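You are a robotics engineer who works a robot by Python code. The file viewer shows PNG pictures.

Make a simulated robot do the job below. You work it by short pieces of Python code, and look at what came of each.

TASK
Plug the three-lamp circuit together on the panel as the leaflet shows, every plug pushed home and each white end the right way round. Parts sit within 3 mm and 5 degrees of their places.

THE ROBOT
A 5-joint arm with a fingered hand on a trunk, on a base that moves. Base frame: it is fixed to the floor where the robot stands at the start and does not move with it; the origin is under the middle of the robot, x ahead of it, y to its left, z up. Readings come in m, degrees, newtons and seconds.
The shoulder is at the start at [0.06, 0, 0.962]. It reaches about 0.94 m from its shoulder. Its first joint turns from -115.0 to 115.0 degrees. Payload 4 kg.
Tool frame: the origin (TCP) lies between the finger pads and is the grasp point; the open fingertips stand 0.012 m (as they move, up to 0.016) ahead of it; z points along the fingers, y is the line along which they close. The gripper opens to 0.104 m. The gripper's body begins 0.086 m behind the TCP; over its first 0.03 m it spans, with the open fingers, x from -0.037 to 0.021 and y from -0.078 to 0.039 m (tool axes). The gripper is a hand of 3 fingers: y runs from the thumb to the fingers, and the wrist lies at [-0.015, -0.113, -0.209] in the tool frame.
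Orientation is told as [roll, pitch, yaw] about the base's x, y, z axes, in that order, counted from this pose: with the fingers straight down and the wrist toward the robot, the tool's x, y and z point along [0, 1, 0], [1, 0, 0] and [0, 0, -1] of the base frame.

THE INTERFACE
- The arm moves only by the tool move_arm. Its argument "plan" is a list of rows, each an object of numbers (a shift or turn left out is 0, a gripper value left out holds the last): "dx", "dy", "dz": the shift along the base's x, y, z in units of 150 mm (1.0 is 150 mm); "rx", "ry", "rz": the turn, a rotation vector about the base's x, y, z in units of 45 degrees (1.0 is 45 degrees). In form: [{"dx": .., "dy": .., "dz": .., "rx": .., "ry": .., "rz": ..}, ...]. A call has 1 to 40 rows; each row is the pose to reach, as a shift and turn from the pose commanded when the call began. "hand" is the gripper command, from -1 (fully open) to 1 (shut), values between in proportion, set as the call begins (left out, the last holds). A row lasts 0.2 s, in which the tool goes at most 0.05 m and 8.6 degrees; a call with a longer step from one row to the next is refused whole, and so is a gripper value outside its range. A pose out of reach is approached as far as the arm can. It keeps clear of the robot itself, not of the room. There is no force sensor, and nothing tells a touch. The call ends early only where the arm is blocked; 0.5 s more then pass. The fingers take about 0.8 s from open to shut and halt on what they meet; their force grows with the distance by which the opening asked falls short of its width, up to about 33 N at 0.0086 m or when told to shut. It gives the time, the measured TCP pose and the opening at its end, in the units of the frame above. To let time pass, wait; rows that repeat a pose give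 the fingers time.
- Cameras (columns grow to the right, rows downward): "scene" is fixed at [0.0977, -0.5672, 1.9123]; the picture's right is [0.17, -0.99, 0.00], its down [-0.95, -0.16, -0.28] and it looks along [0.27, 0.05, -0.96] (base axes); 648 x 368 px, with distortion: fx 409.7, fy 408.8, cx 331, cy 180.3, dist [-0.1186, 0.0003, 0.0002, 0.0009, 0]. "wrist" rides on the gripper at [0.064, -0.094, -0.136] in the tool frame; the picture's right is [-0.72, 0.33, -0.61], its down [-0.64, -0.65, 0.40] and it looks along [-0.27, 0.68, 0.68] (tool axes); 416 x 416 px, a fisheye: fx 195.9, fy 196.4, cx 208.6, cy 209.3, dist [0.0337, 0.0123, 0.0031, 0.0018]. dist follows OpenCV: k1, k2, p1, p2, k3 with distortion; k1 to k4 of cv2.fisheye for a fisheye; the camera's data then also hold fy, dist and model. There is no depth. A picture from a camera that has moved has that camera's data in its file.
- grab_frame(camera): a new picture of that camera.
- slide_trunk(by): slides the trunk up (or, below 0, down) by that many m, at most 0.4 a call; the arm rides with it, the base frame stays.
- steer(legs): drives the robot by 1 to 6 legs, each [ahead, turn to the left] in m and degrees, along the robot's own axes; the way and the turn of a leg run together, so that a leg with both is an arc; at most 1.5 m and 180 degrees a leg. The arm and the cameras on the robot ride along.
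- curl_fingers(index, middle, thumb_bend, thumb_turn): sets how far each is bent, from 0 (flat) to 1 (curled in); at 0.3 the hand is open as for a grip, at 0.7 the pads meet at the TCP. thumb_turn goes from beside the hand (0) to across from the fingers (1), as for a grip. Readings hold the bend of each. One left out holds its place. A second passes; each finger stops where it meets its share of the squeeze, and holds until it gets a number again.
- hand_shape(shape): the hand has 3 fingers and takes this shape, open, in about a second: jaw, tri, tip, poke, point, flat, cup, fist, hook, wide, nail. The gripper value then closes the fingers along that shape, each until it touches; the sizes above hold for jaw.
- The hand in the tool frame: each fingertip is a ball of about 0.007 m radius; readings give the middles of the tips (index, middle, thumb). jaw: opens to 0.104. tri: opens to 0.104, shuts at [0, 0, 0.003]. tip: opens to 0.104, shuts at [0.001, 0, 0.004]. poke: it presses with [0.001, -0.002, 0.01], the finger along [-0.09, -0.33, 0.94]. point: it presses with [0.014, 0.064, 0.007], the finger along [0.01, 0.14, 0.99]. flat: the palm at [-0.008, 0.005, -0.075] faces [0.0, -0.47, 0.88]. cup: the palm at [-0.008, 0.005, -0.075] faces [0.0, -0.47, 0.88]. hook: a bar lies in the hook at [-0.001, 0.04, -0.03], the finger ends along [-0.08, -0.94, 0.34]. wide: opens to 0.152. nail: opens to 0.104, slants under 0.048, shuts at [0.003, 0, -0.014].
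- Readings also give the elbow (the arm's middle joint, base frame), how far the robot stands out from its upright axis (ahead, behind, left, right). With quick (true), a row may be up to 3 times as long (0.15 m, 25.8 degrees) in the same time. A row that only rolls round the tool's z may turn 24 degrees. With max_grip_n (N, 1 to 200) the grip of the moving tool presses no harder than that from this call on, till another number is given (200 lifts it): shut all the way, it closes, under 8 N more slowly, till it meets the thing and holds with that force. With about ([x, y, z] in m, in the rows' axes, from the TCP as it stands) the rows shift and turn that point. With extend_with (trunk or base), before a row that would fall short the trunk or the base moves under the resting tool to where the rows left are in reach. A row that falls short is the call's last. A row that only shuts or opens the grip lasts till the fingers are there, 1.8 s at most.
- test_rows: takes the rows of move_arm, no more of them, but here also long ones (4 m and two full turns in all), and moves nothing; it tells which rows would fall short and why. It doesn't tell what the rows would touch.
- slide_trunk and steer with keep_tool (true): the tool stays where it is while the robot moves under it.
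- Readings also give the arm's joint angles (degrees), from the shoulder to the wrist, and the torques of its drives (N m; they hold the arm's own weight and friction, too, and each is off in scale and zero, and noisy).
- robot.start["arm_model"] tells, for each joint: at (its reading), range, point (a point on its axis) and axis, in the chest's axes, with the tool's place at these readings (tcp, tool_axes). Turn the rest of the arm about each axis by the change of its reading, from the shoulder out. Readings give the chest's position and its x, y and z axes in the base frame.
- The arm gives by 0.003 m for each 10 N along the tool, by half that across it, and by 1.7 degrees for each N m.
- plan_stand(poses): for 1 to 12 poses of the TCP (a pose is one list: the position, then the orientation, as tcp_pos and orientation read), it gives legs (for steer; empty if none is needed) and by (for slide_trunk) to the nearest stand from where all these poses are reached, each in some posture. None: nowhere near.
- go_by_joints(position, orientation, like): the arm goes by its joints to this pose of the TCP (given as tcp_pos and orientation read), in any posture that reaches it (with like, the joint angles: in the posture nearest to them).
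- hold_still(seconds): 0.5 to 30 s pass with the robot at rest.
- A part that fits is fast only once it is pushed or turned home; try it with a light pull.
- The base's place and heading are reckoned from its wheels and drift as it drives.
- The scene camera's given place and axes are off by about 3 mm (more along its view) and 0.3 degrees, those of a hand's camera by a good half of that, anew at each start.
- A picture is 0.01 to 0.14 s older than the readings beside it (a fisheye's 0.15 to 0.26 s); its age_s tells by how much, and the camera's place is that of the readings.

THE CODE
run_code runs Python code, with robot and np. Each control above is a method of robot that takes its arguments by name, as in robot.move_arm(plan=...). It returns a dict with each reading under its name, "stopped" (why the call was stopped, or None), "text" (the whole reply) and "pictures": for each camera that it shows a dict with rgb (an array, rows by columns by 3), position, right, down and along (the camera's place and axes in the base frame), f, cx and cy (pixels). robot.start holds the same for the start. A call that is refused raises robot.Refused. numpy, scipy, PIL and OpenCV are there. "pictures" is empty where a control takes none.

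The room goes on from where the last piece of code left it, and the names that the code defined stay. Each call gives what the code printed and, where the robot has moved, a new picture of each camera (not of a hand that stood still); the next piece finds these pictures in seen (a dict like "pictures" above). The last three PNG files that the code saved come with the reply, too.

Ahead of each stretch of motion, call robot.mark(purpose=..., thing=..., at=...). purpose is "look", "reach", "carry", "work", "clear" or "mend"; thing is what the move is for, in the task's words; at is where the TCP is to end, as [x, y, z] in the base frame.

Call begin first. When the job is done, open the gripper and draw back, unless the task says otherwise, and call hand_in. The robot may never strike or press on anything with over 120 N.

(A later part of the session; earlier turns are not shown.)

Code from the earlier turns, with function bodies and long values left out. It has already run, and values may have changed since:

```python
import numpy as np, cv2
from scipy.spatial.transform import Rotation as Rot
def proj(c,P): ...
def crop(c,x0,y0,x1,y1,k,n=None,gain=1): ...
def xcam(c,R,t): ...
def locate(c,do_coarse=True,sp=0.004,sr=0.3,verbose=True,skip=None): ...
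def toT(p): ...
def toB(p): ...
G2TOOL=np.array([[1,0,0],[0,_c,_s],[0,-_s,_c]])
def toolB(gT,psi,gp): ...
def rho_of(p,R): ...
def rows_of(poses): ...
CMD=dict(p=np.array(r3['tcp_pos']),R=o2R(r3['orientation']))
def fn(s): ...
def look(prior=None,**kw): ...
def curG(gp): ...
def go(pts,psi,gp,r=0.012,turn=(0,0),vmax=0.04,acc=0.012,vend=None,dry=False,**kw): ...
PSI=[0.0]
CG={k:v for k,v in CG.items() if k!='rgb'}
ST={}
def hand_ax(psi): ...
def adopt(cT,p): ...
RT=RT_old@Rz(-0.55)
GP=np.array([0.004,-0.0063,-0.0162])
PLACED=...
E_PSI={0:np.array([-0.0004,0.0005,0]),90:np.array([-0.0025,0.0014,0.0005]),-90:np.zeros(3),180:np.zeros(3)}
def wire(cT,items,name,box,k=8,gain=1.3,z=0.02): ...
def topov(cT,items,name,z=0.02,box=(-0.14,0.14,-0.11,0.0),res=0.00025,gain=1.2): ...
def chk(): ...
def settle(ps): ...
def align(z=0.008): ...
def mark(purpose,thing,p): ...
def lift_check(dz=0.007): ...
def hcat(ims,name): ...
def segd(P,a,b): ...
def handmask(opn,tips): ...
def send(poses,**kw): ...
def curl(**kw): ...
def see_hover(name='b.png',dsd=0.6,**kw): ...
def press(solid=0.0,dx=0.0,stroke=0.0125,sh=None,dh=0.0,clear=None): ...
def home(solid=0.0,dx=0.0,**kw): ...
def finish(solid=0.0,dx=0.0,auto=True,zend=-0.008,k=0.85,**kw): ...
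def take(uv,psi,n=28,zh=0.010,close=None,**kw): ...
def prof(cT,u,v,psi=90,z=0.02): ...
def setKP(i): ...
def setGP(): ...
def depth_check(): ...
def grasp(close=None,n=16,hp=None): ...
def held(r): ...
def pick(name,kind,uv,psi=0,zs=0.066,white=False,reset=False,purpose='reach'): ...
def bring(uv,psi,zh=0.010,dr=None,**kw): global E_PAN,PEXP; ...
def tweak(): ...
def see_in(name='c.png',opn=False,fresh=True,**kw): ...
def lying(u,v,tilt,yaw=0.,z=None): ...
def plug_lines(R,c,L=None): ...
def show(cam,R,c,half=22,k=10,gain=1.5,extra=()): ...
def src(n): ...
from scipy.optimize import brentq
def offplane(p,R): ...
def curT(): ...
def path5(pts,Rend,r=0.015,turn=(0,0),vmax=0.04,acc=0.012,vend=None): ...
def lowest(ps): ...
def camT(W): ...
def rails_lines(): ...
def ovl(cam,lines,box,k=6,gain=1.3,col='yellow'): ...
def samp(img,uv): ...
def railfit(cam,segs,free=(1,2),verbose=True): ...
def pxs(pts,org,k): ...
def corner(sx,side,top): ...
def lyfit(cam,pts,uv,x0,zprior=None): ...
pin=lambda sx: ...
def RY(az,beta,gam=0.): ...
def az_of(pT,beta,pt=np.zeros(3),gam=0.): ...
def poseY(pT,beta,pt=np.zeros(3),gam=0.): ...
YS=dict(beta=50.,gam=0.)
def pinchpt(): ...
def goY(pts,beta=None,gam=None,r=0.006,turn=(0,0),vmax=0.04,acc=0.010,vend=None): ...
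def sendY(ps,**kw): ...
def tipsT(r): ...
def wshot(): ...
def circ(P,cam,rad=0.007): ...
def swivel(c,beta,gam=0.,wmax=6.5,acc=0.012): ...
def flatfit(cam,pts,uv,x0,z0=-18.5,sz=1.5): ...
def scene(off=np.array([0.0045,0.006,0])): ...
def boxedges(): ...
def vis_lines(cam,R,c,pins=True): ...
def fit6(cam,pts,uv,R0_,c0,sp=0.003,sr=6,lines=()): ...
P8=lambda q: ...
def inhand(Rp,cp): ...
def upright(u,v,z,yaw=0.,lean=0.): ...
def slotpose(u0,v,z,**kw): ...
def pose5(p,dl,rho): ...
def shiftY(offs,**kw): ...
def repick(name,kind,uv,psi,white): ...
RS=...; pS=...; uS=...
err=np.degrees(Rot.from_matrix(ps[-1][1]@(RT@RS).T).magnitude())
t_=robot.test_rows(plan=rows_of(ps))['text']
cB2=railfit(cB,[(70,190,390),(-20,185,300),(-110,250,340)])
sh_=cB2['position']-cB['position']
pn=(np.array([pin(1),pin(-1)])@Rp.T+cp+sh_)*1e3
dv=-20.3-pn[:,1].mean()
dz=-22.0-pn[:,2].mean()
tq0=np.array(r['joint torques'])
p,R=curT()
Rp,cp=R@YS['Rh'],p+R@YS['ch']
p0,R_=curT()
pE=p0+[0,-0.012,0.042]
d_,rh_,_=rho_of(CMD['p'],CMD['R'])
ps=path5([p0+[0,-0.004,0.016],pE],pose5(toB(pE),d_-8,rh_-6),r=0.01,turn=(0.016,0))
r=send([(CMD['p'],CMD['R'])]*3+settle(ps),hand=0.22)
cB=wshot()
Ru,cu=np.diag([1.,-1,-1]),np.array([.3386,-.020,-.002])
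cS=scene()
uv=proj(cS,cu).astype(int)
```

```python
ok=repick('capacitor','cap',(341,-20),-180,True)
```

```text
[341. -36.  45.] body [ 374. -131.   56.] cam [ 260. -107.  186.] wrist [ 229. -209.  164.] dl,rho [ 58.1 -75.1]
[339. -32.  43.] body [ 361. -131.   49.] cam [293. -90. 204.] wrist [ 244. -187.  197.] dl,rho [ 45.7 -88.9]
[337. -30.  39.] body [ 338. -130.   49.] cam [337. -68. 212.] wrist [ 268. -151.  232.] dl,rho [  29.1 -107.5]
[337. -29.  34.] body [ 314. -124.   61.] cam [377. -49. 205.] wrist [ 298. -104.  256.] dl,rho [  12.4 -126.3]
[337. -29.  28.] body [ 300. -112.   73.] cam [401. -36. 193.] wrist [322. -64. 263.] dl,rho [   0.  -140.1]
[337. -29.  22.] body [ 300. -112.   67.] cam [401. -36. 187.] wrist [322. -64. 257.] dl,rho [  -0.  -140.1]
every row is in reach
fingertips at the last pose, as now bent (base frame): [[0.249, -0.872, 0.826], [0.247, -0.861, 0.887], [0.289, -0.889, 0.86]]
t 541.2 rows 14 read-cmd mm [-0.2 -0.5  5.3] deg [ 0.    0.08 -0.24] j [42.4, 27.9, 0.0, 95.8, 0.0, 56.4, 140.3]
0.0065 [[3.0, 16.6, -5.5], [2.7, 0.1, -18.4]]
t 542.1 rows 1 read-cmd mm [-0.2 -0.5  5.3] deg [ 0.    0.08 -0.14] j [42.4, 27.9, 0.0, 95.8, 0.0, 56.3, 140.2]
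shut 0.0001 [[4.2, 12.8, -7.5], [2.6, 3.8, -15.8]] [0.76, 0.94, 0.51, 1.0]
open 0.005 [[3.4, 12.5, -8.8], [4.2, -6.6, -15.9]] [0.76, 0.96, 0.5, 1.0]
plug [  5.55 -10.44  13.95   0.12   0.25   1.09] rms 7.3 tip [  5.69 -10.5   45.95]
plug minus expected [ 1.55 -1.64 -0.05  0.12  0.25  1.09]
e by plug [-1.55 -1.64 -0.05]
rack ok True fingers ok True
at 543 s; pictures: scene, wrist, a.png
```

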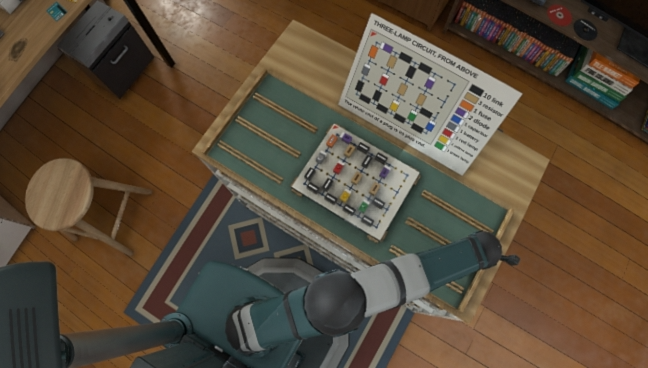

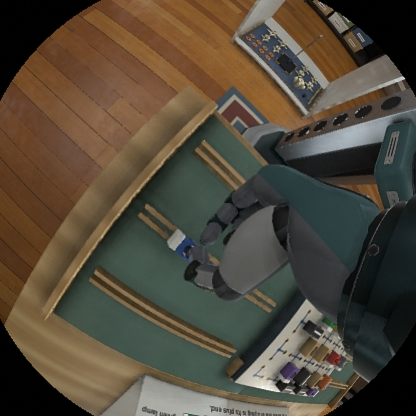

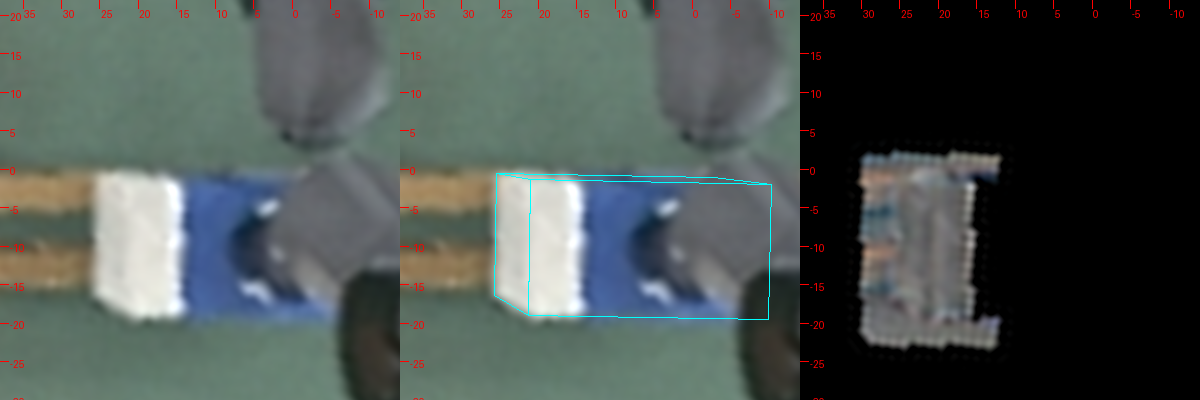

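```python
r=grasp(close=0.657)
if r is not None:
    r=lift_check(); okh=held(r)
```

```text
t 544.8 rows 5 read-cmd mm [-1.6  0.9  4.1] deg [ 0.    0.08 -0.14] j [42.3, 29.7, 0.0, 95.4, 0.0, 54.9, 140.4]
part 0.0304 [[3.4, 12.5, -8.8], [1.0, -32.1, -20.4]] [0.76, 0.96, 0.38, 1.0]
t 545.8 rows 3 read-cmd mm [0.5 1.1 4.2] deg [ 0.    0.08 -0.14] j [42.2, 31.5, 0.0, 95.7, 0.0, 52.9, 140.5]
down 0.0302 [[3.4, 12.5, -8.8], [1.0, -32.1, -20.4]] [0.76, 0.96, 0.4, 1.0]
grip 0.657 0.0172 [[3.3, 14.0, -6.6], [0.7, -18.7, -8.9]] [0.75, 0.96, 0.64, 1.0] [0.74, -14.38, -0.08, -2.99, -0.02, 0.4, 0.12]
t 547.9 rows 3 read-cmd mm [-0.1  1.1  3. ] deg [-0.   -0.08 -0.16] j [42.0, 30.9, 0.0, 95.3, 0.0, 53.8, 140.6]
lift 0.0167 [[3.7, 15.6, -3.6], [2.4, -15.5, -7.4]] [0.74, 0.96, 0.66, 1.0]
plug [  3.92  -1.87 -12.93   2.19  -0.47   0.78] rms 5.9 tip [ 3.66 -3.1  19.05]
index pushed 6.1 mm, index 9.3 thumb 5.5 below top held True
at 548 s; pictures: scene, wrist, c.png
```

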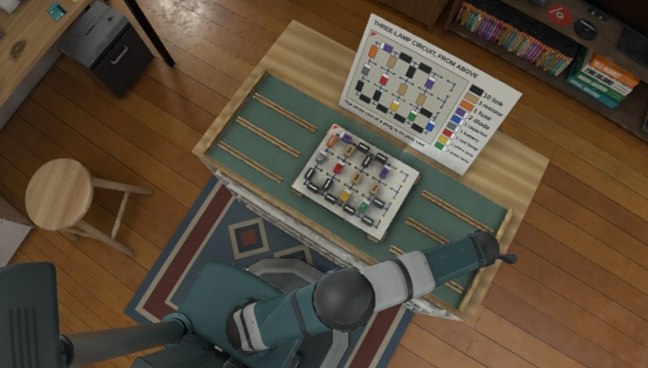

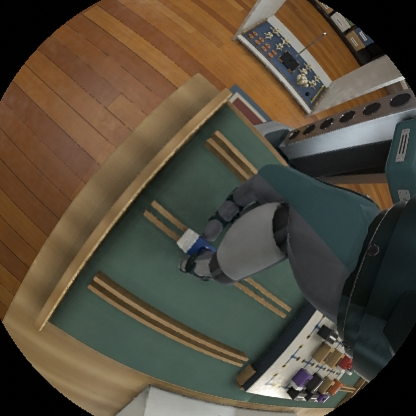

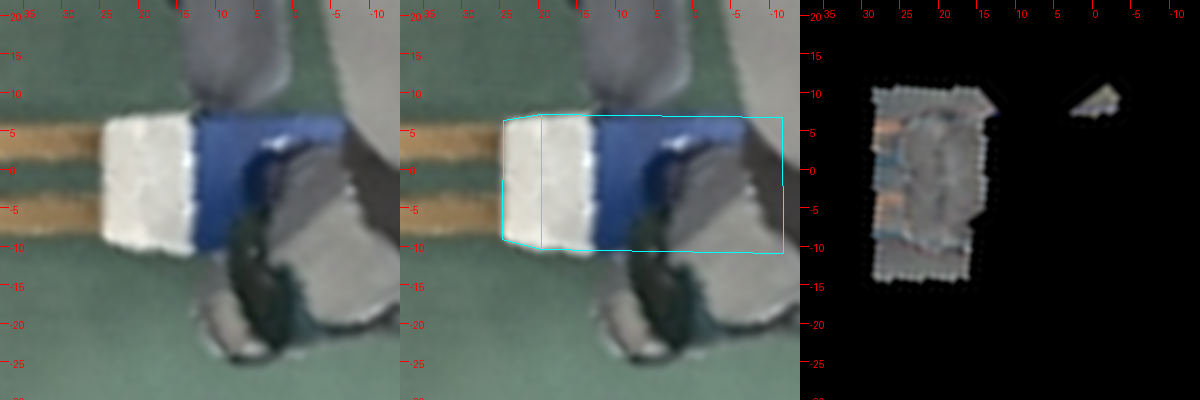

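```python
E_PSI[-90]=np.array([-0.0012,0.0012,0.])
ok=bring((114,-57),-90,zh=0.011,dr=6,zs=0.07)
```

```text
t 551.7 rows 18 read-cmd mm [0.7 1.4 3.8] deg [ 0.16 -0.2   0.05] j [25.5, 13.1, 0.0, 116.7, 0.0, 50.0, 66.8]
carry 0.0157 [[2.8, 14.5, -2.6], [3.4, -15.5, -6.3]] [0.43, -12.61, -0.19, -5.98, -0.04, 0.01, 0.06]
locate n 29 med px 0.09 dpos mm [-1.6 -1.8 -0.9] drot [ 0.15 -0.04  0.05] sd [0.19 0.38 0.2 ]
guess [  4.2  -0.1 -12.3   5.1  -1.    0.4]
plug [  4.58  -0.24 -11.83  13.27  -0.79   3.37] rms 9.5 tip [ 4.36 -7.6  19.31]
top [ 4.76 -1.03 41.06] tip [-2.57 -1.21  9.91] yaw -93.08 tilt [-13.2  -0.3]
e [-1.4  -1.36 -1.12] dyaw 3.08
hover ok False
at 552 s; pictures: scene, wrist, b.png
```

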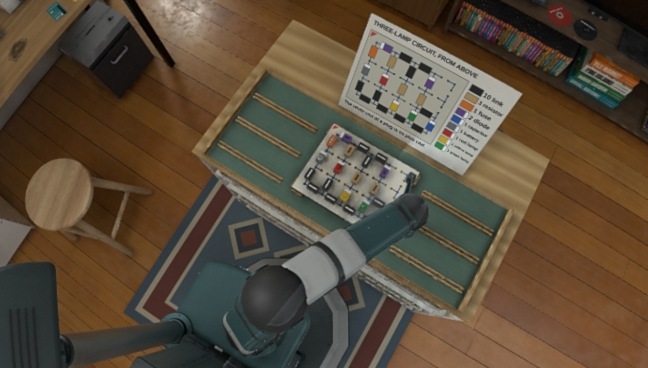

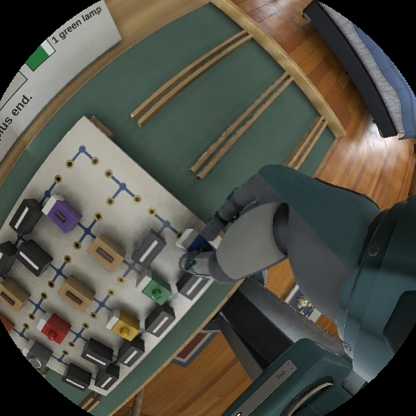

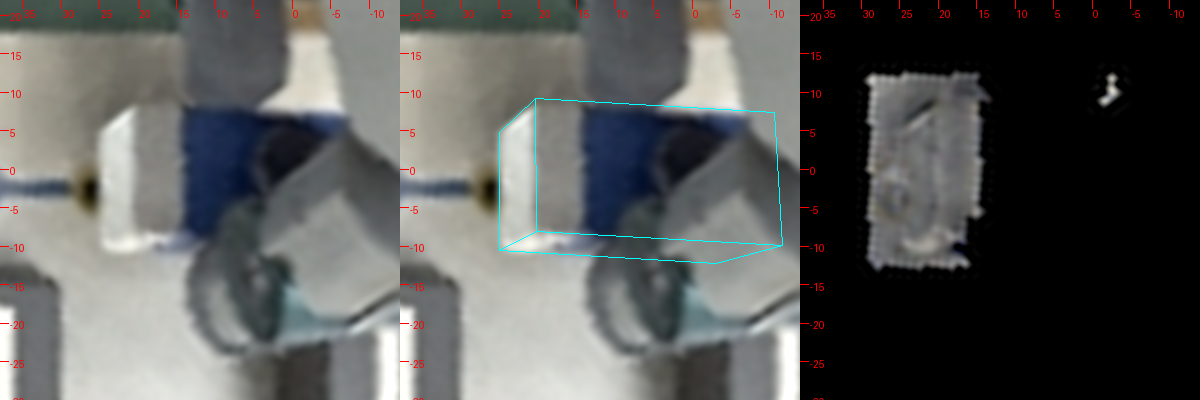

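```python
align(z=0.007)
```

```text
t 552.8 rows 5 read-cmd mm [-0.9  1.2  4.7] deg [ 0.17 -0.19 -0.03] j [25.6, 14.1, 0.0, 115.8, 0.0, 50.0, 63.7]
0.0157 [[2.8, 14.5, -2.6], [3.4, -15.5, -6.3]]
locate n 29 med px 0.09 dpos mm [-1.2 -0.2 -0.4] drot [ 0.11  0.   -0.08] sd [0.18 0.37 0.19]
plug [  4.42   0.23 -11.59  13.54  -1.07   1.42] rms 9.1 tip [ 3.93 -7.27 19.52]
top [ 7.89  1.94 38.51] tip [0.43 1.08 7.41] yaw -88.18 tilt [-13.5  -1.5]
[-1.3229  0.1366 -0.5072] -1.816682590377411
at 553 s; pictures: scene, wrist, b.png
```

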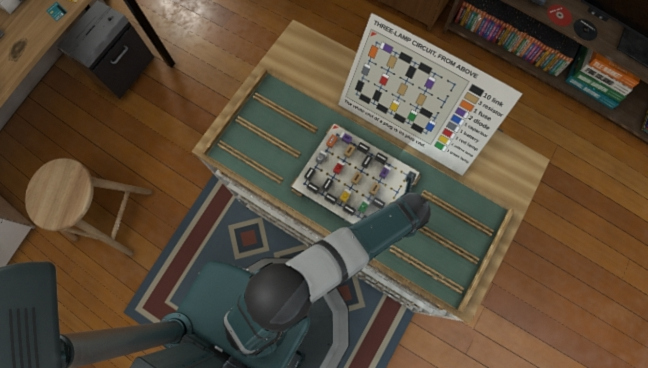

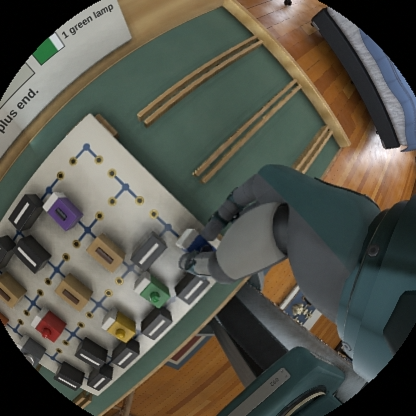

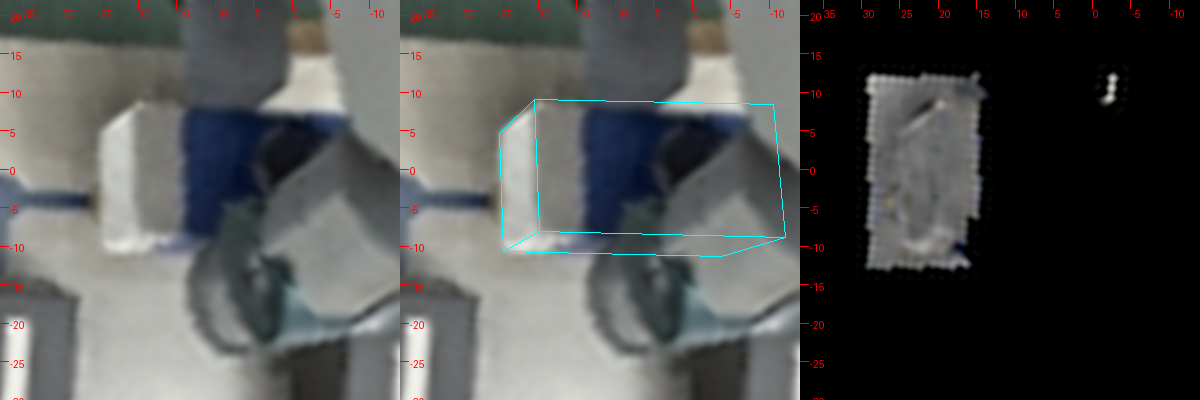

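```python
adopt(ST['ch'],np.array([4.5,-0.6,-11.7,12.6,-0.9,3.2])); print(ST['e']*1e3,ST['dyaw'])
done=finish(0.008,k=0.9,zend=-0.0085,auto=False)
```

```text
top [ 7.06  1.97 38.62] tip [0.09 1.34 7.4 ] yaw -89.97 tilt [-12.6  -1.1]
[-1.3225  0.1371 -0.5067] -0.028620480771508028
t 554.8 rows 8 read-cmd mm [1.4 1.6 5.9] deg [ 0.32 -0.08 -0.32] j [25.2, 14.9, 0.0, 117.5, 0.0, 47.3, 64.3]
insert 0.0171 [[4.0, 14.1, -7.0], [-0.8, -16.9, -8.8]] dtq [-1.8  0.9  0.1  2.2  0.   0.5 -0.2]
locate n 28 med px 0.09 dpos mm [ 1.5 -1.6  1.2] drot [ 0.3  -0.05 -0.28] sd [0.17 0.33 0.18]
plug [  4.12  -3.38 -13.45   1.49   2.77   4.  ] rms 10.7 tip [ 5.69 -4.16 18.5 ]
top [ 0.61 -1.35 25.81] tip [-0.21  0.35 -6.13] yaw -90.99 tilt [-1.5  3. ]
hand e [ 1.38 -0.61  0.83] [ 0.3  -0.05 -0.28]
pins in False
at 555 s; pictures: scene, wrist, a.png
```

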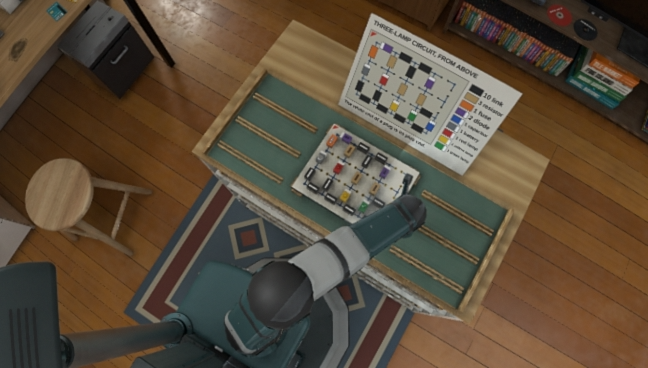

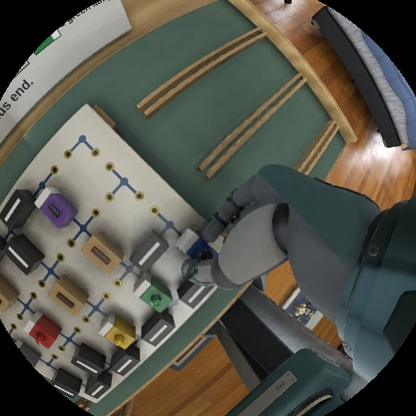

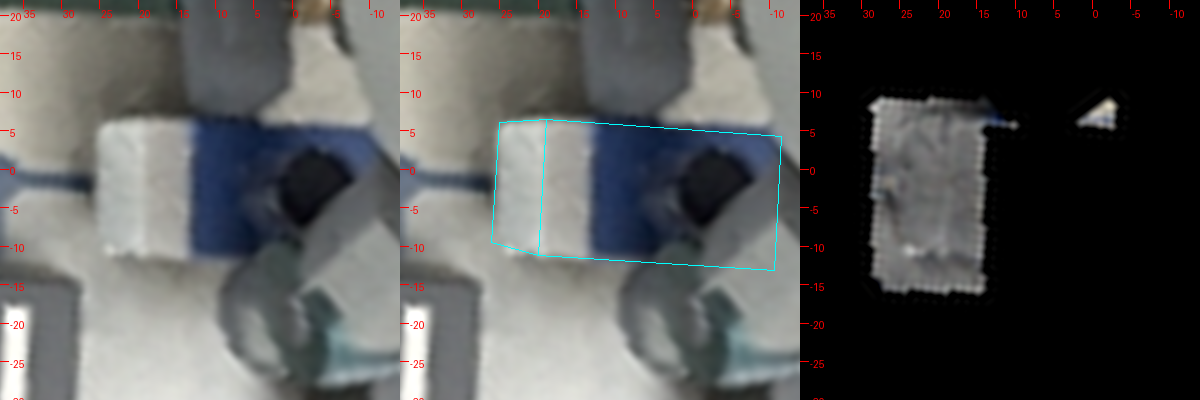

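```python
ST['top']=np.array([0.0004,-0.0006,0.0258])
home(0.008,-0.002,stroke=0.014,clear=0.010)
```

```text
open 0.0296 [[4.2, 13.0, -8.8], [2.3, -30.5, -18.8]]
t 558.4 rows 13 read-cmd mm [0.2 1.6 9.7] deg [ 0.88 -0.3  -0.06] j [22.7, 11.6, 0.0, 119.6, 0.0, 48.0, 69.8]
press [[6.7, 8.7, -18.1], [2.3, -30.5, -18.8]] dtq [-0.7  7.9  0.   6.4  0.   0.5 -0.1]
locate n 30 med px 0.09 dpos mm [-0.2 -2.5  2.2] drot [ 0.76 -0.21 -0.04] sd [0.21 0.4  0.17]
plug [ 8.72 16.58  4.79  0.43 -0.83 -0.79] rms 5.1 tip [ 8.26 16.35 36.79]
top [-0.06  0.47 21.7 ] tip [ -0.18   0.43 -10.3 ] yaw -89.24 tilt [-0.2 -0.1]
hand e [0.4 0.7 5.5] [ 0.76 -0.21 -0.04] KP [ 8.7 -2.  19.5] top z by parallax 19.6
at 558 s; pictures: scene, wrist, c.png
```

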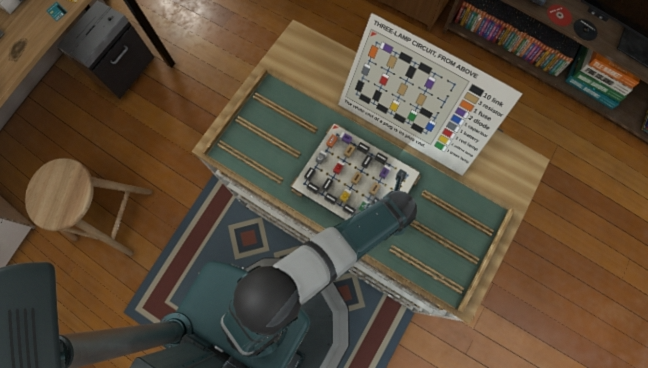

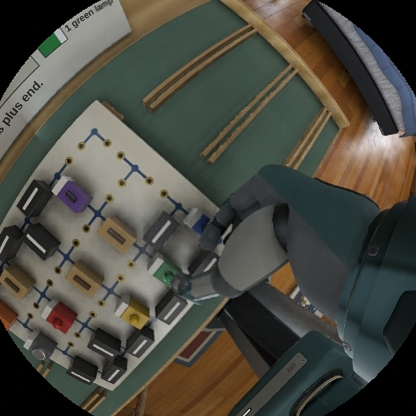

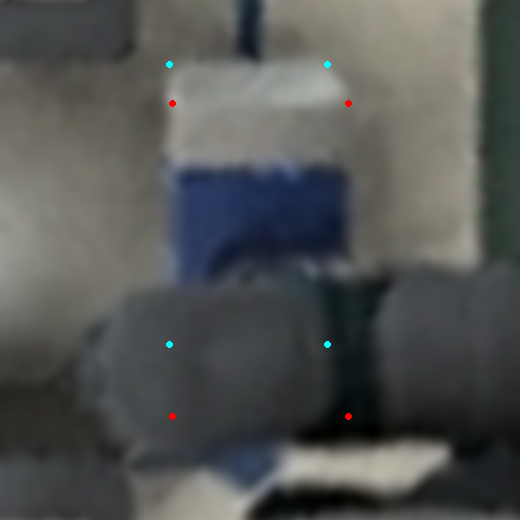

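```python
PLACED.append(('cap',114,-57,90)); C_CAP=ST['cp']; C_CAPH=ST['ch']
for n in ['side','topov','wire','tview','hcat']: print(src(n))
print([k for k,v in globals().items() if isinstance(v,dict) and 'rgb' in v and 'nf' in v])
```

```text
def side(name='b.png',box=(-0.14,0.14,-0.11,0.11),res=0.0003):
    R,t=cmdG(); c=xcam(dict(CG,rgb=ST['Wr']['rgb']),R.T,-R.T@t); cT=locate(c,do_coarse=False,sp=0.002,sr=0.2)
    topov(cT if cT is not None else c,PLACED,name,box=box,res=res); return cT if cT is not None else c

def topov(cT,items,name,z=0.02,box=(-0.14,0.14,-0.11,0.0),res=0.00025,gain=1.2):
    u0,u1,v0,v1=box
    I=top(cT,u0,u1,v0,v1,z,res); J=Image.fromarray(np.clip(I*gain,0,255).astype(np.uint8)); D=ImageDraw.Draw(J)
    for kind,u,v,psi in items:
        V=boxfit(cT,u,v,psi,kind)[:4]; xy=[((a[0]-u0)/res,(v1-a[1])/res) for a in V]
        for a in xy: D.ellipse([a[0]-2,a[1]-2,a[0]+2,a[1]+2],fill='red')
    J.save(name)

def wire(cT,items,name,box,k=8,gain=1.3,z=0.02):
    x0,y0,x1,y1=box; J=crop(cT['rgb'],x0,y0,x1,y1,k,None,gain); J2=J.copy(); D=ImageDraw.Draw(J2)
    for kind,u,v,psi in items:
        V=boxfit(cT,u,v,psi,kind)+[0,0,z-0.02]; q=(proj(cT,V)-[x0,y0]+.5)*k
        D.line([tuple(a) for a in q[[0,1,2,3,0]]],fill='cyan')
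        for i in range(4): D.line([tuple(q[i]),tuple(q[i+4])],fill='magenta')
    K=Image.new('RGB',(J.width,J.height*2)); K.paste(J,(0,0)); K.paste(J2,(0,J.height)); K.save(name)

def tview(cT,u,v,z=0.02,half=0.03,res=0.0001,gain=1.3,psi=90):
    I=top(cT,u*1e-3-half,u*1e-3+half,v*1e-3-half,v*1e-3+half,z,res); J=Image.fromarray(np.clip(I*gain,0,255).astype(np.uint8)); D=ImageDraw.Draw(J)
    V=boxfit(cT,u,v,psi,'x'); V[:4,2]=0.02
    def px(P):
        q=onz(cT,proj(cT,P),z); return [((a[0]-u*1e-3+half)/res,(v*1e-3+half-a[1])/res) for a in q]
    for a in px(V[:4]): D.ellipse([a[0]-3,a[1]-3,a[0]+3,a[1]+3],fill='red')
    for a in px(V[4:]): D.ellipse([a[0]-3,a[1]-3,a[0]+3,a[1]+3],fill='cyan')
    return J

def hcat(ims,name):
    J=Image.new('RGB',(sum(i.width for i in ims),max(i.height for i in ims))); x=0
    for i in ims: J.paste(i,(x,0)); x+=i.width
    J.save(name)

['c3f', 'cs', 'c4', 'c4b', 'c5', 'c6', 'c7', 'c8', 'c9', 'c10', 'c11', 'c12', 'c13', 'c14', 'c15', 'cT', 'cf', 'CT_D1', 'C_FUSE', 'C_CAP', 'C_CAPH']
at 558 s; pictures: none, as the robot has not moved
```

```python
print(C_CAP['position'],C_CAPH['position'])
topov(C_CAP,PLACED,'a.png',box=(-0.14,0.14,-0.11,0.11),res=0.0002,gain=1.5)
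```

```text
[ 0.1032 -0.0033  0.1929] [0.1247 0.0047 0.1928]
at 558 s; pictures: a.png
```

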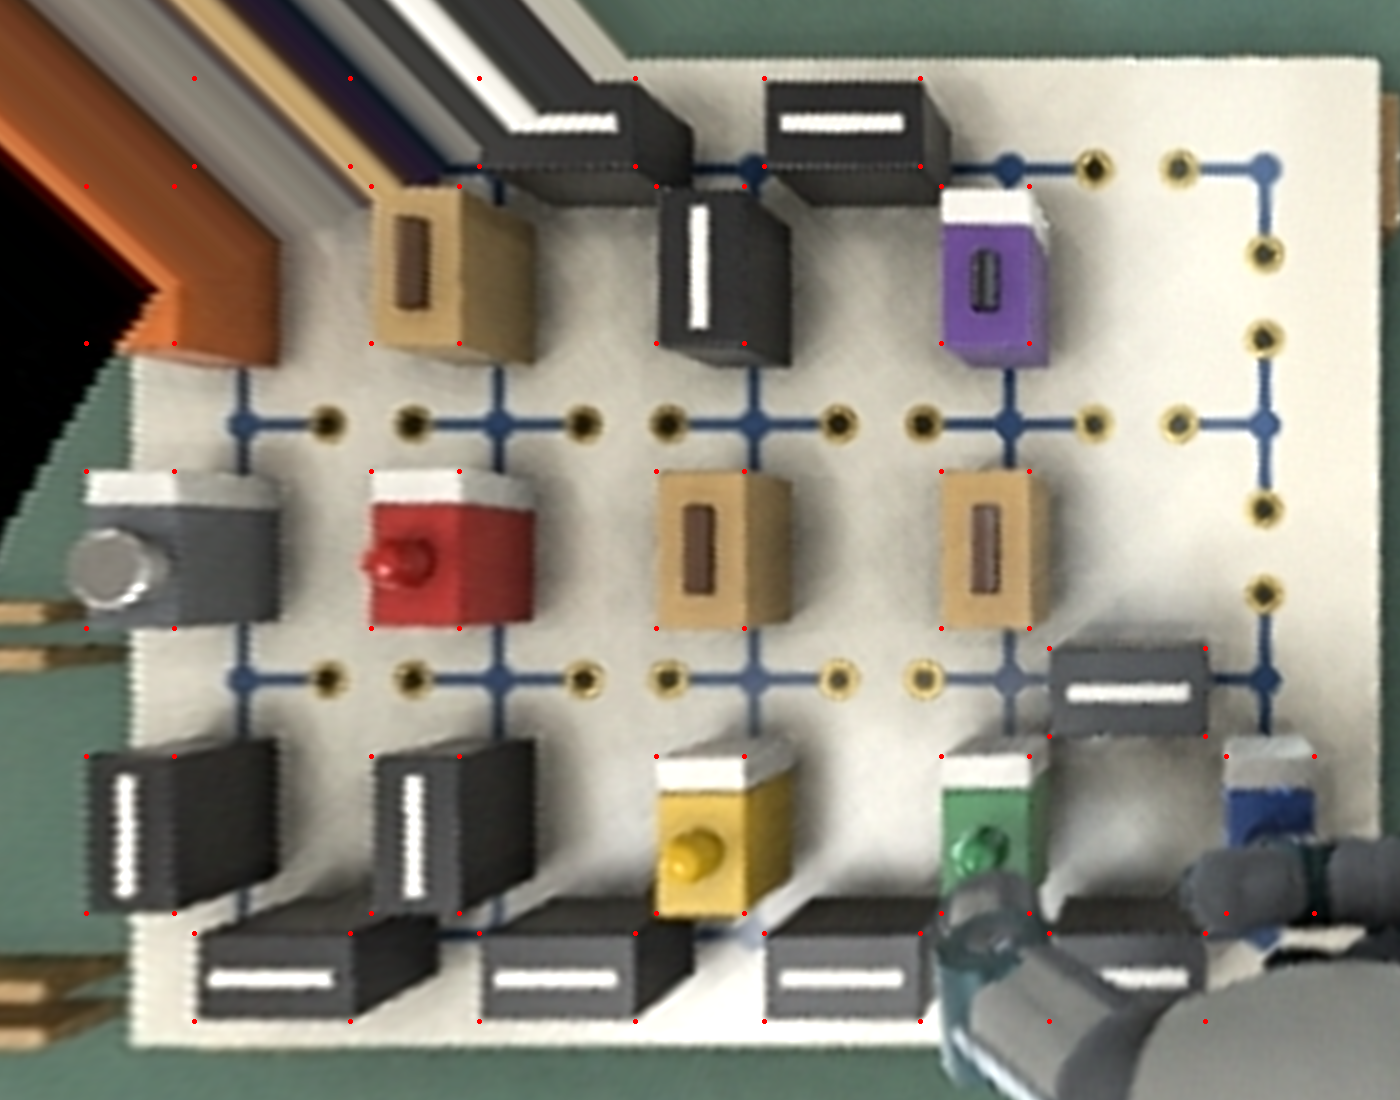

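```python
p,_=curG(GP); e_=np.array([0.205,-0.035,0.085])
mark('clear','capacitor',toolB(e_,-40,GP)[0])
ps=go([[p[0],p[1],0.085],e_],-40,GP,r=0.018,turn=(0.04,0.0),dry=True)
r=send(settle(ps),max_grip_n=10); PSI[0]=-40
W,c,C_END=look(do_coarse=True); print(C_END['position'])
topov(C_END,PLACED,'a.png',box=(-0.14,0.14,-0.11,0.11),res=0.0002,gain=1.3)
```

```text
t 561.5 rows 13 read-cmd mm [-0.4  1.5  4.4] deg [-0.23  0.19  0.1 ] j [32.2, 24.3, 0.0, 93.4, 0.0, 62.5, 10.2]
locate n 20 med px 0.06 dpos mm [ 0.8  0.2 -0.8] drot [-0.02  0.18  0.08] sd [0.54 0.64 0.44]
[0.1672 0.0128 0.2339]
at 561 s; pictures: scene, wrist, a.png
```

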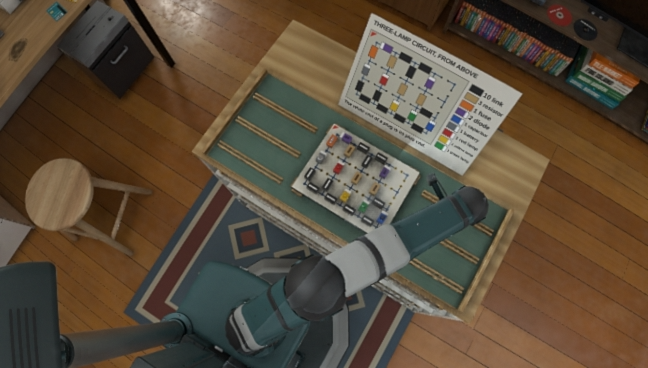

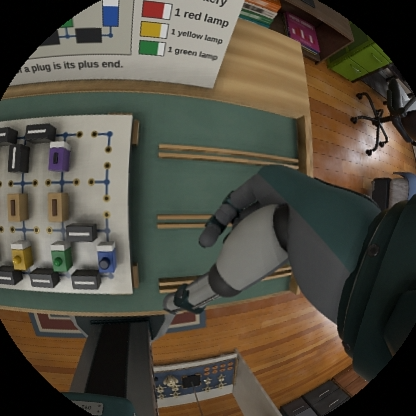

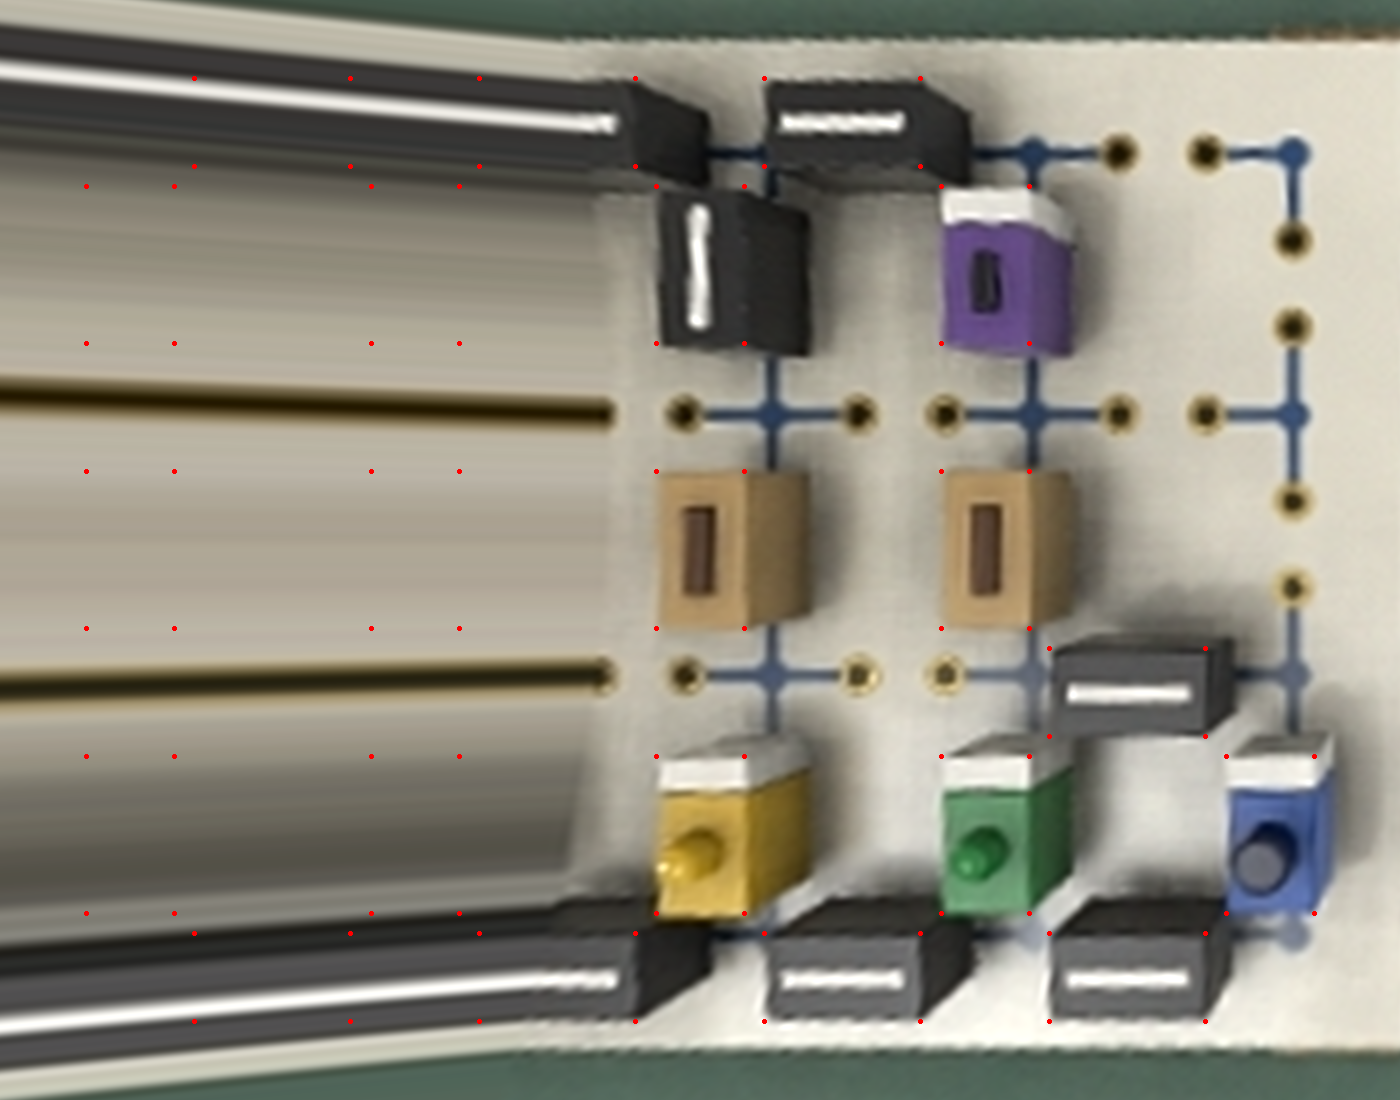

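```python
Wr=ST['Wr']; pH,RH=toolB(np.array([.341,-.020,.008])+hand_ax(-180)[1]*0.0025+[0,0,0.030],-180,np.array([0.004,-0.0063,-0.016]))
R=RT.T@RH@G2TOOL; t=toT(pH); c=xcam(dict(CG,rgb=Wr['rgb']),R.T,-R.T@t)
cR=locate(c,do_coarse=False,sp=0.002,sr=0.3); cR=cR or c
uv=proj(cR,np.array([[-.0855,.0855,.02],[-.114,.057,.02]])); print(uv)
wire(cR,PLACED,'a.png',(265,350,340,402),k=12)
# where would the far corner show best on the way back?
best=[]
for u in(.10,.14,.18,.205):
  for v in(-.16,-.12,-.08,-.035):
    for psi in(-20,-40,-60,-80,-100,-120):
        pb,Rb=toolB(np.array([u,v,.11]),psi,GP); R=RT.T@Rb@G2TOOL; cc=xcam(CG,R.T,-R.T@toT(pb))
        P=np.array([[-.102,.095,.02],[-.123,.073,.02],[-.07,.095,.02],[-.123,.04,.02]]); q=proj(cc,P); s=np.linalg.norm(proj(cc,P+[0,0,.001])-q,axis=1).mean()
        if np.linalg.norm(q-[208,209],axis=1).max()<203: best.append((round(np.hypot(u-.205,v+.035)+abs(psi+40)*0.002,3),u,v,psi,round(s,2),np.round(q[0])))
for b in sorted(best,key=lambda b:b[0])[:8]: print(b)
```

```text
locate: few features 2
[[314.2057 393.6421]
 [327.4435 384.8927]]
(np.float64(0.105), 0.1, -0.035, -40, np.float64(0.46), array([ 30., 131.]))
(np.float64(0.145), 0.1, -0.035, -20, np.float64(0.44), array([77., 84.]))
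(np.float64(0.154), 0.1, -0.08, -20, np.float64(0.47), array([94., 58.]))
(np.float64(0.225), 0.1, -0.035, -100, np.float64(0.48), array([ 35., 311.]))
(np.float64(0.265), 0.1, -0.035, -120, np.float64(0.47), array([ 78., 350.]))
at 561 s; pictures: a.png
```

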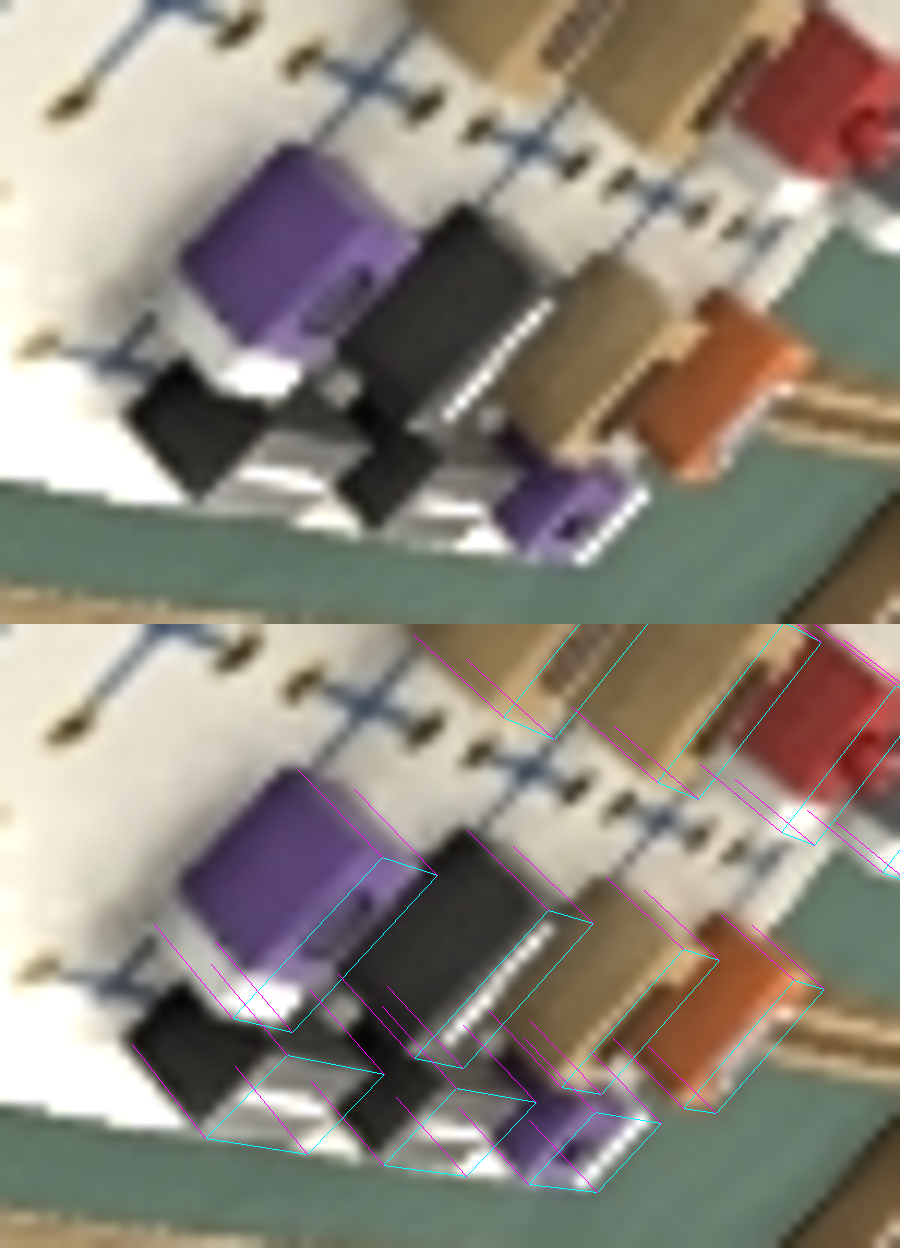

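```python
e_=np.array([0.10,-0.13,0.15]); psi=-18
pb,Rb=toolB(e_,psi,GP); R=RT.T@Rb@G2TOOL; cc=xcam(CG,R.T,-R.T@toT(pb)); P=np.array([[-.102,.095,.02],[-.123,.073,.02],[-.07,.095,.02],[-.123,.04,.02]]); q=proj(cc,P); print(q,np.linalg.norm(q-[208,209],axis=1))
p,_=curG(GP); mark('clear','three-lamp circuit (hands clear)',pb)
ps=go([p+[-0.015,-0.015,0.04],e_],psi,GP,r=0.03,dry=True); t_=robot.test_rows(plan=rows_of(ps))['text']; print(t_); assert t_.startswith('every row')
r=send(settle(ps),hand=-1); PSI[0]=psi; print(r['grip_width'],np.round(tipsT(r)*1e3))
W,c,C_END2=look(do_coarse=True); print(C_END2['position'])
topov(C_END2,PLACED,'a.png',box=(-0.14,0.14,-0.11,0.11),res=0.0002,gain=1.3)
SE=robot.grab_frame(camera='scene')['pictures']['scene']; crop(SE['rgb'],280,5,530,250,5,'b.png',1.1)
```

```text
[[121.4573  48.5092]
 [103.1935  54.1972]
 [138.6284  54.9539]
 [ 92.0379  69.7782]] [182.3374 186.9447 168.9457 181.1903]
every row is in reach
fingertips at the last pose, as now bent (base frame): [[0.276, -0.631, 0.97], [0.28, -0.653, 1.001], [0.231, -0.599, 0.988]]
t 563.7 rows 10 read-cmd mm [-0.5  0.7  4.9] deg [ 0.38 -0.12  0.2 ] j [23.1, 0.6, 0.0, 113.5, 0.0, 65.5, -2.8]
0.0984 [[ 118.  -83.   98.]
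 [ 121. -105.  174.]
 [  91. -172.  168.]]
locate n 29 med px 0.06 dpos mm [-0.4  1.1  0.7] drot [ 0.05 -0.1  -0.4 ] sd [0.65 0.72 0.36]
[ 0.0459 -0.0992  0.3004]
at 564 s; pictures: scene, wrist, a.png, b.png
```

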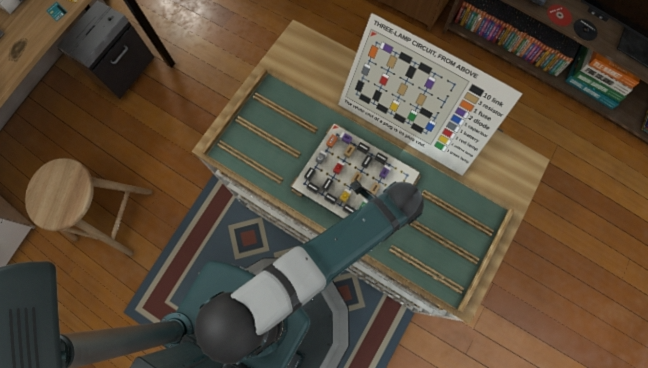

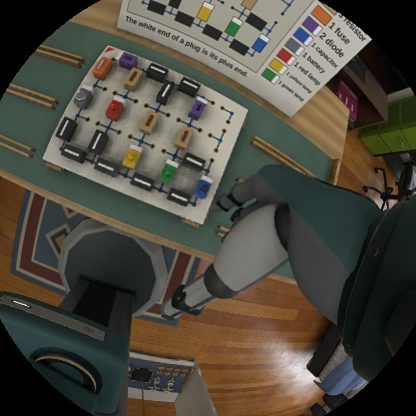

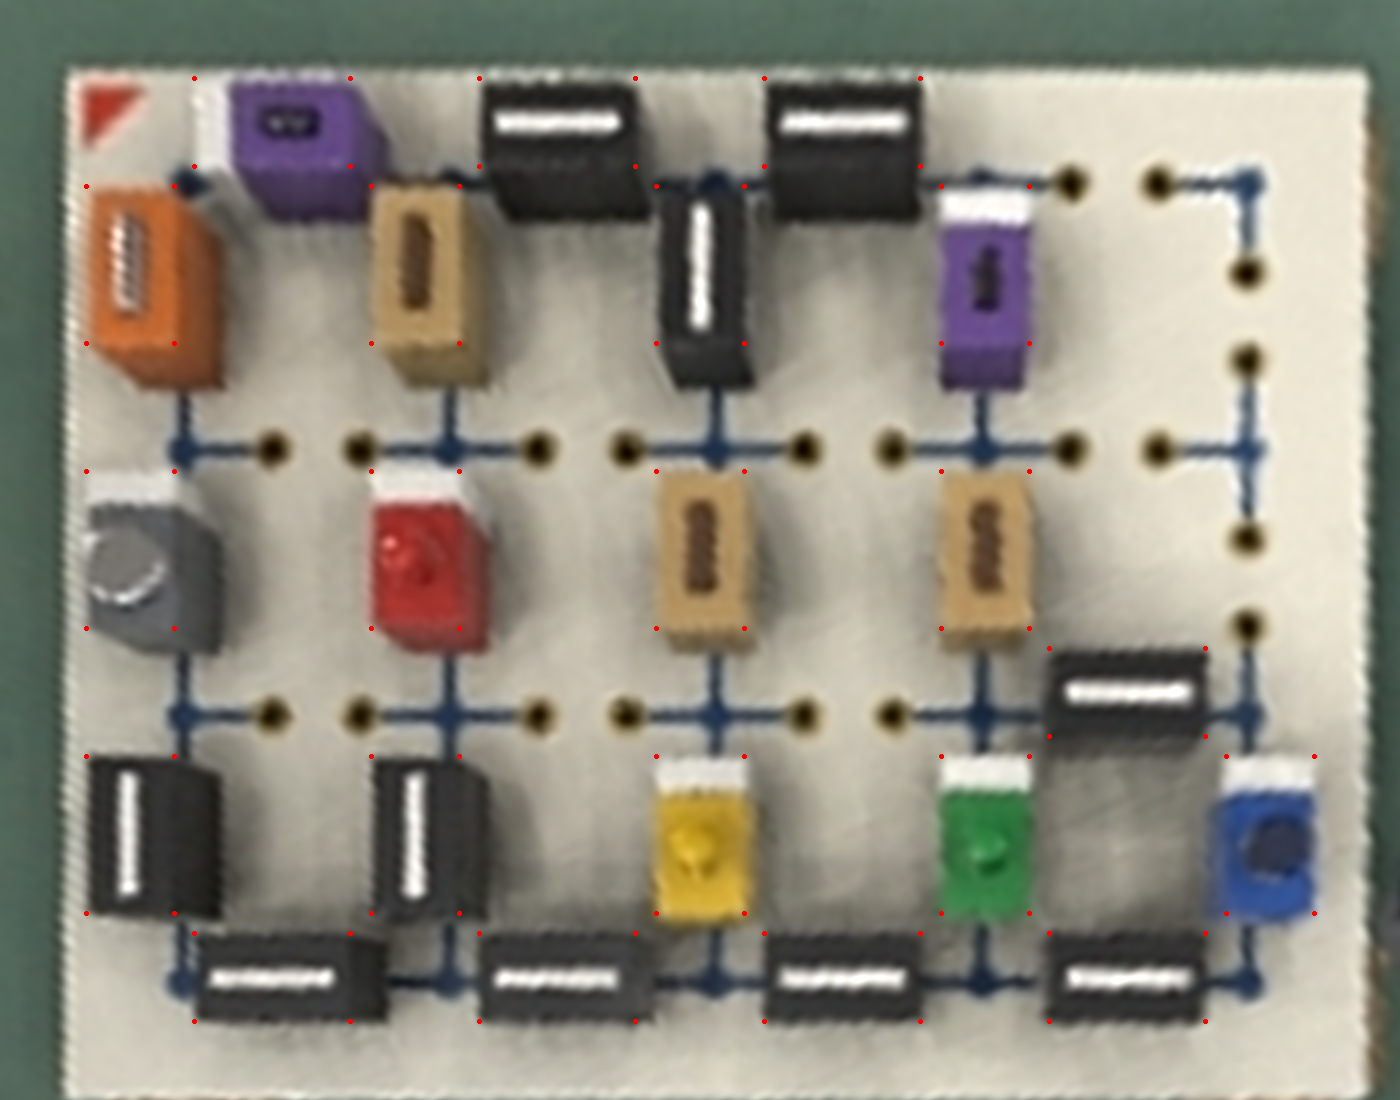

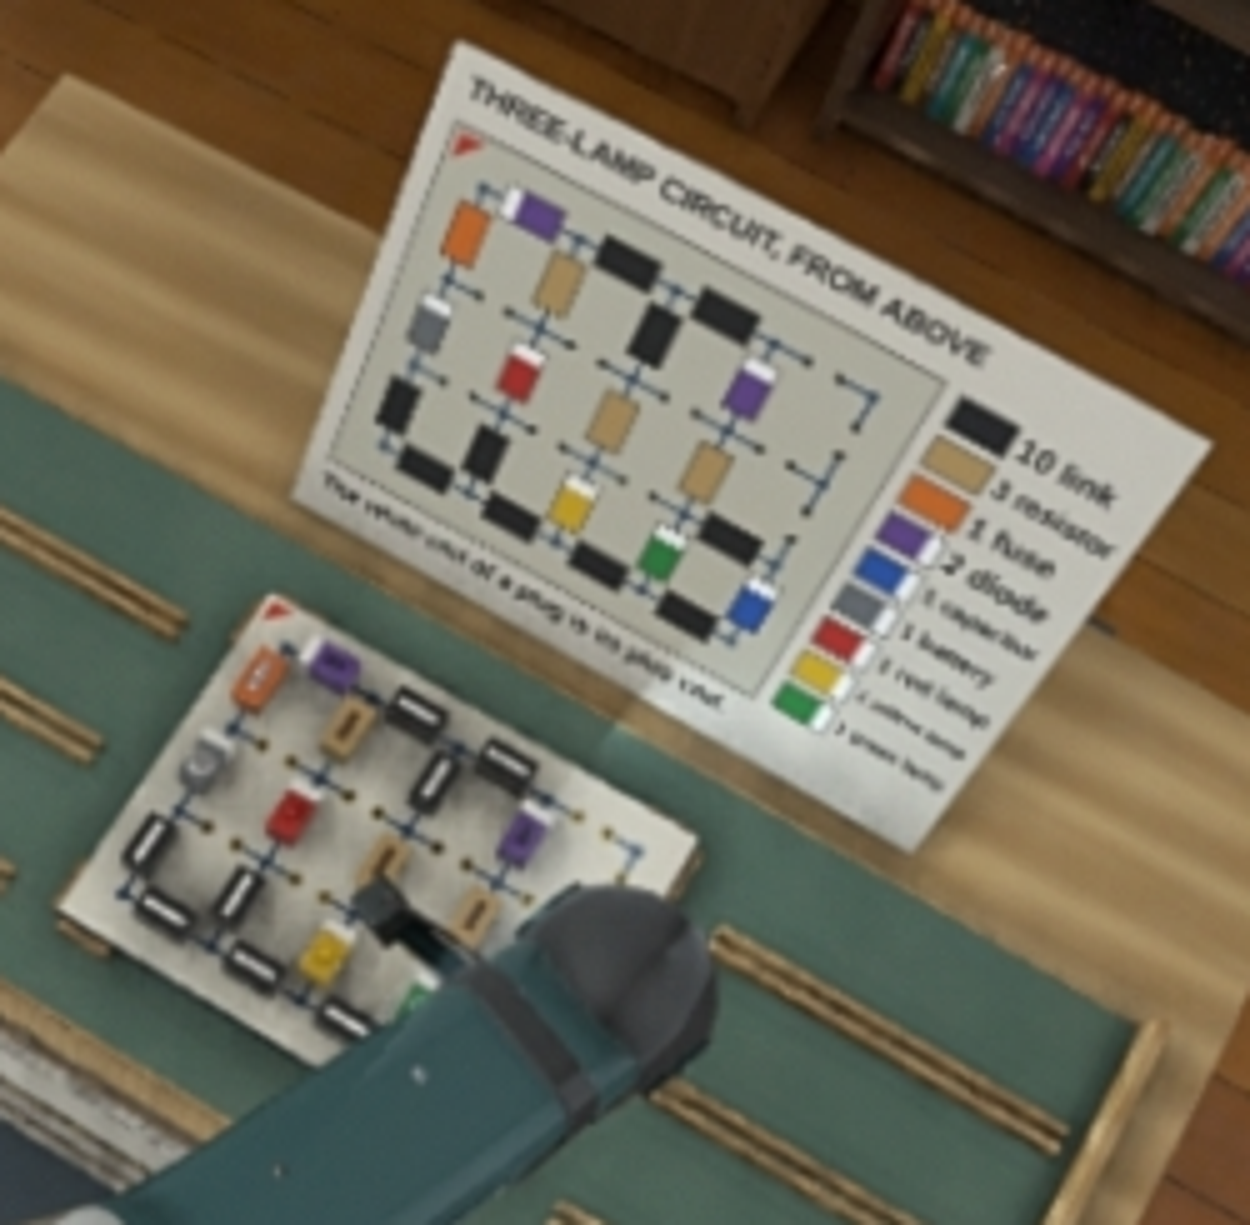

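Request:
hand_in()

```text
Handed in.
```

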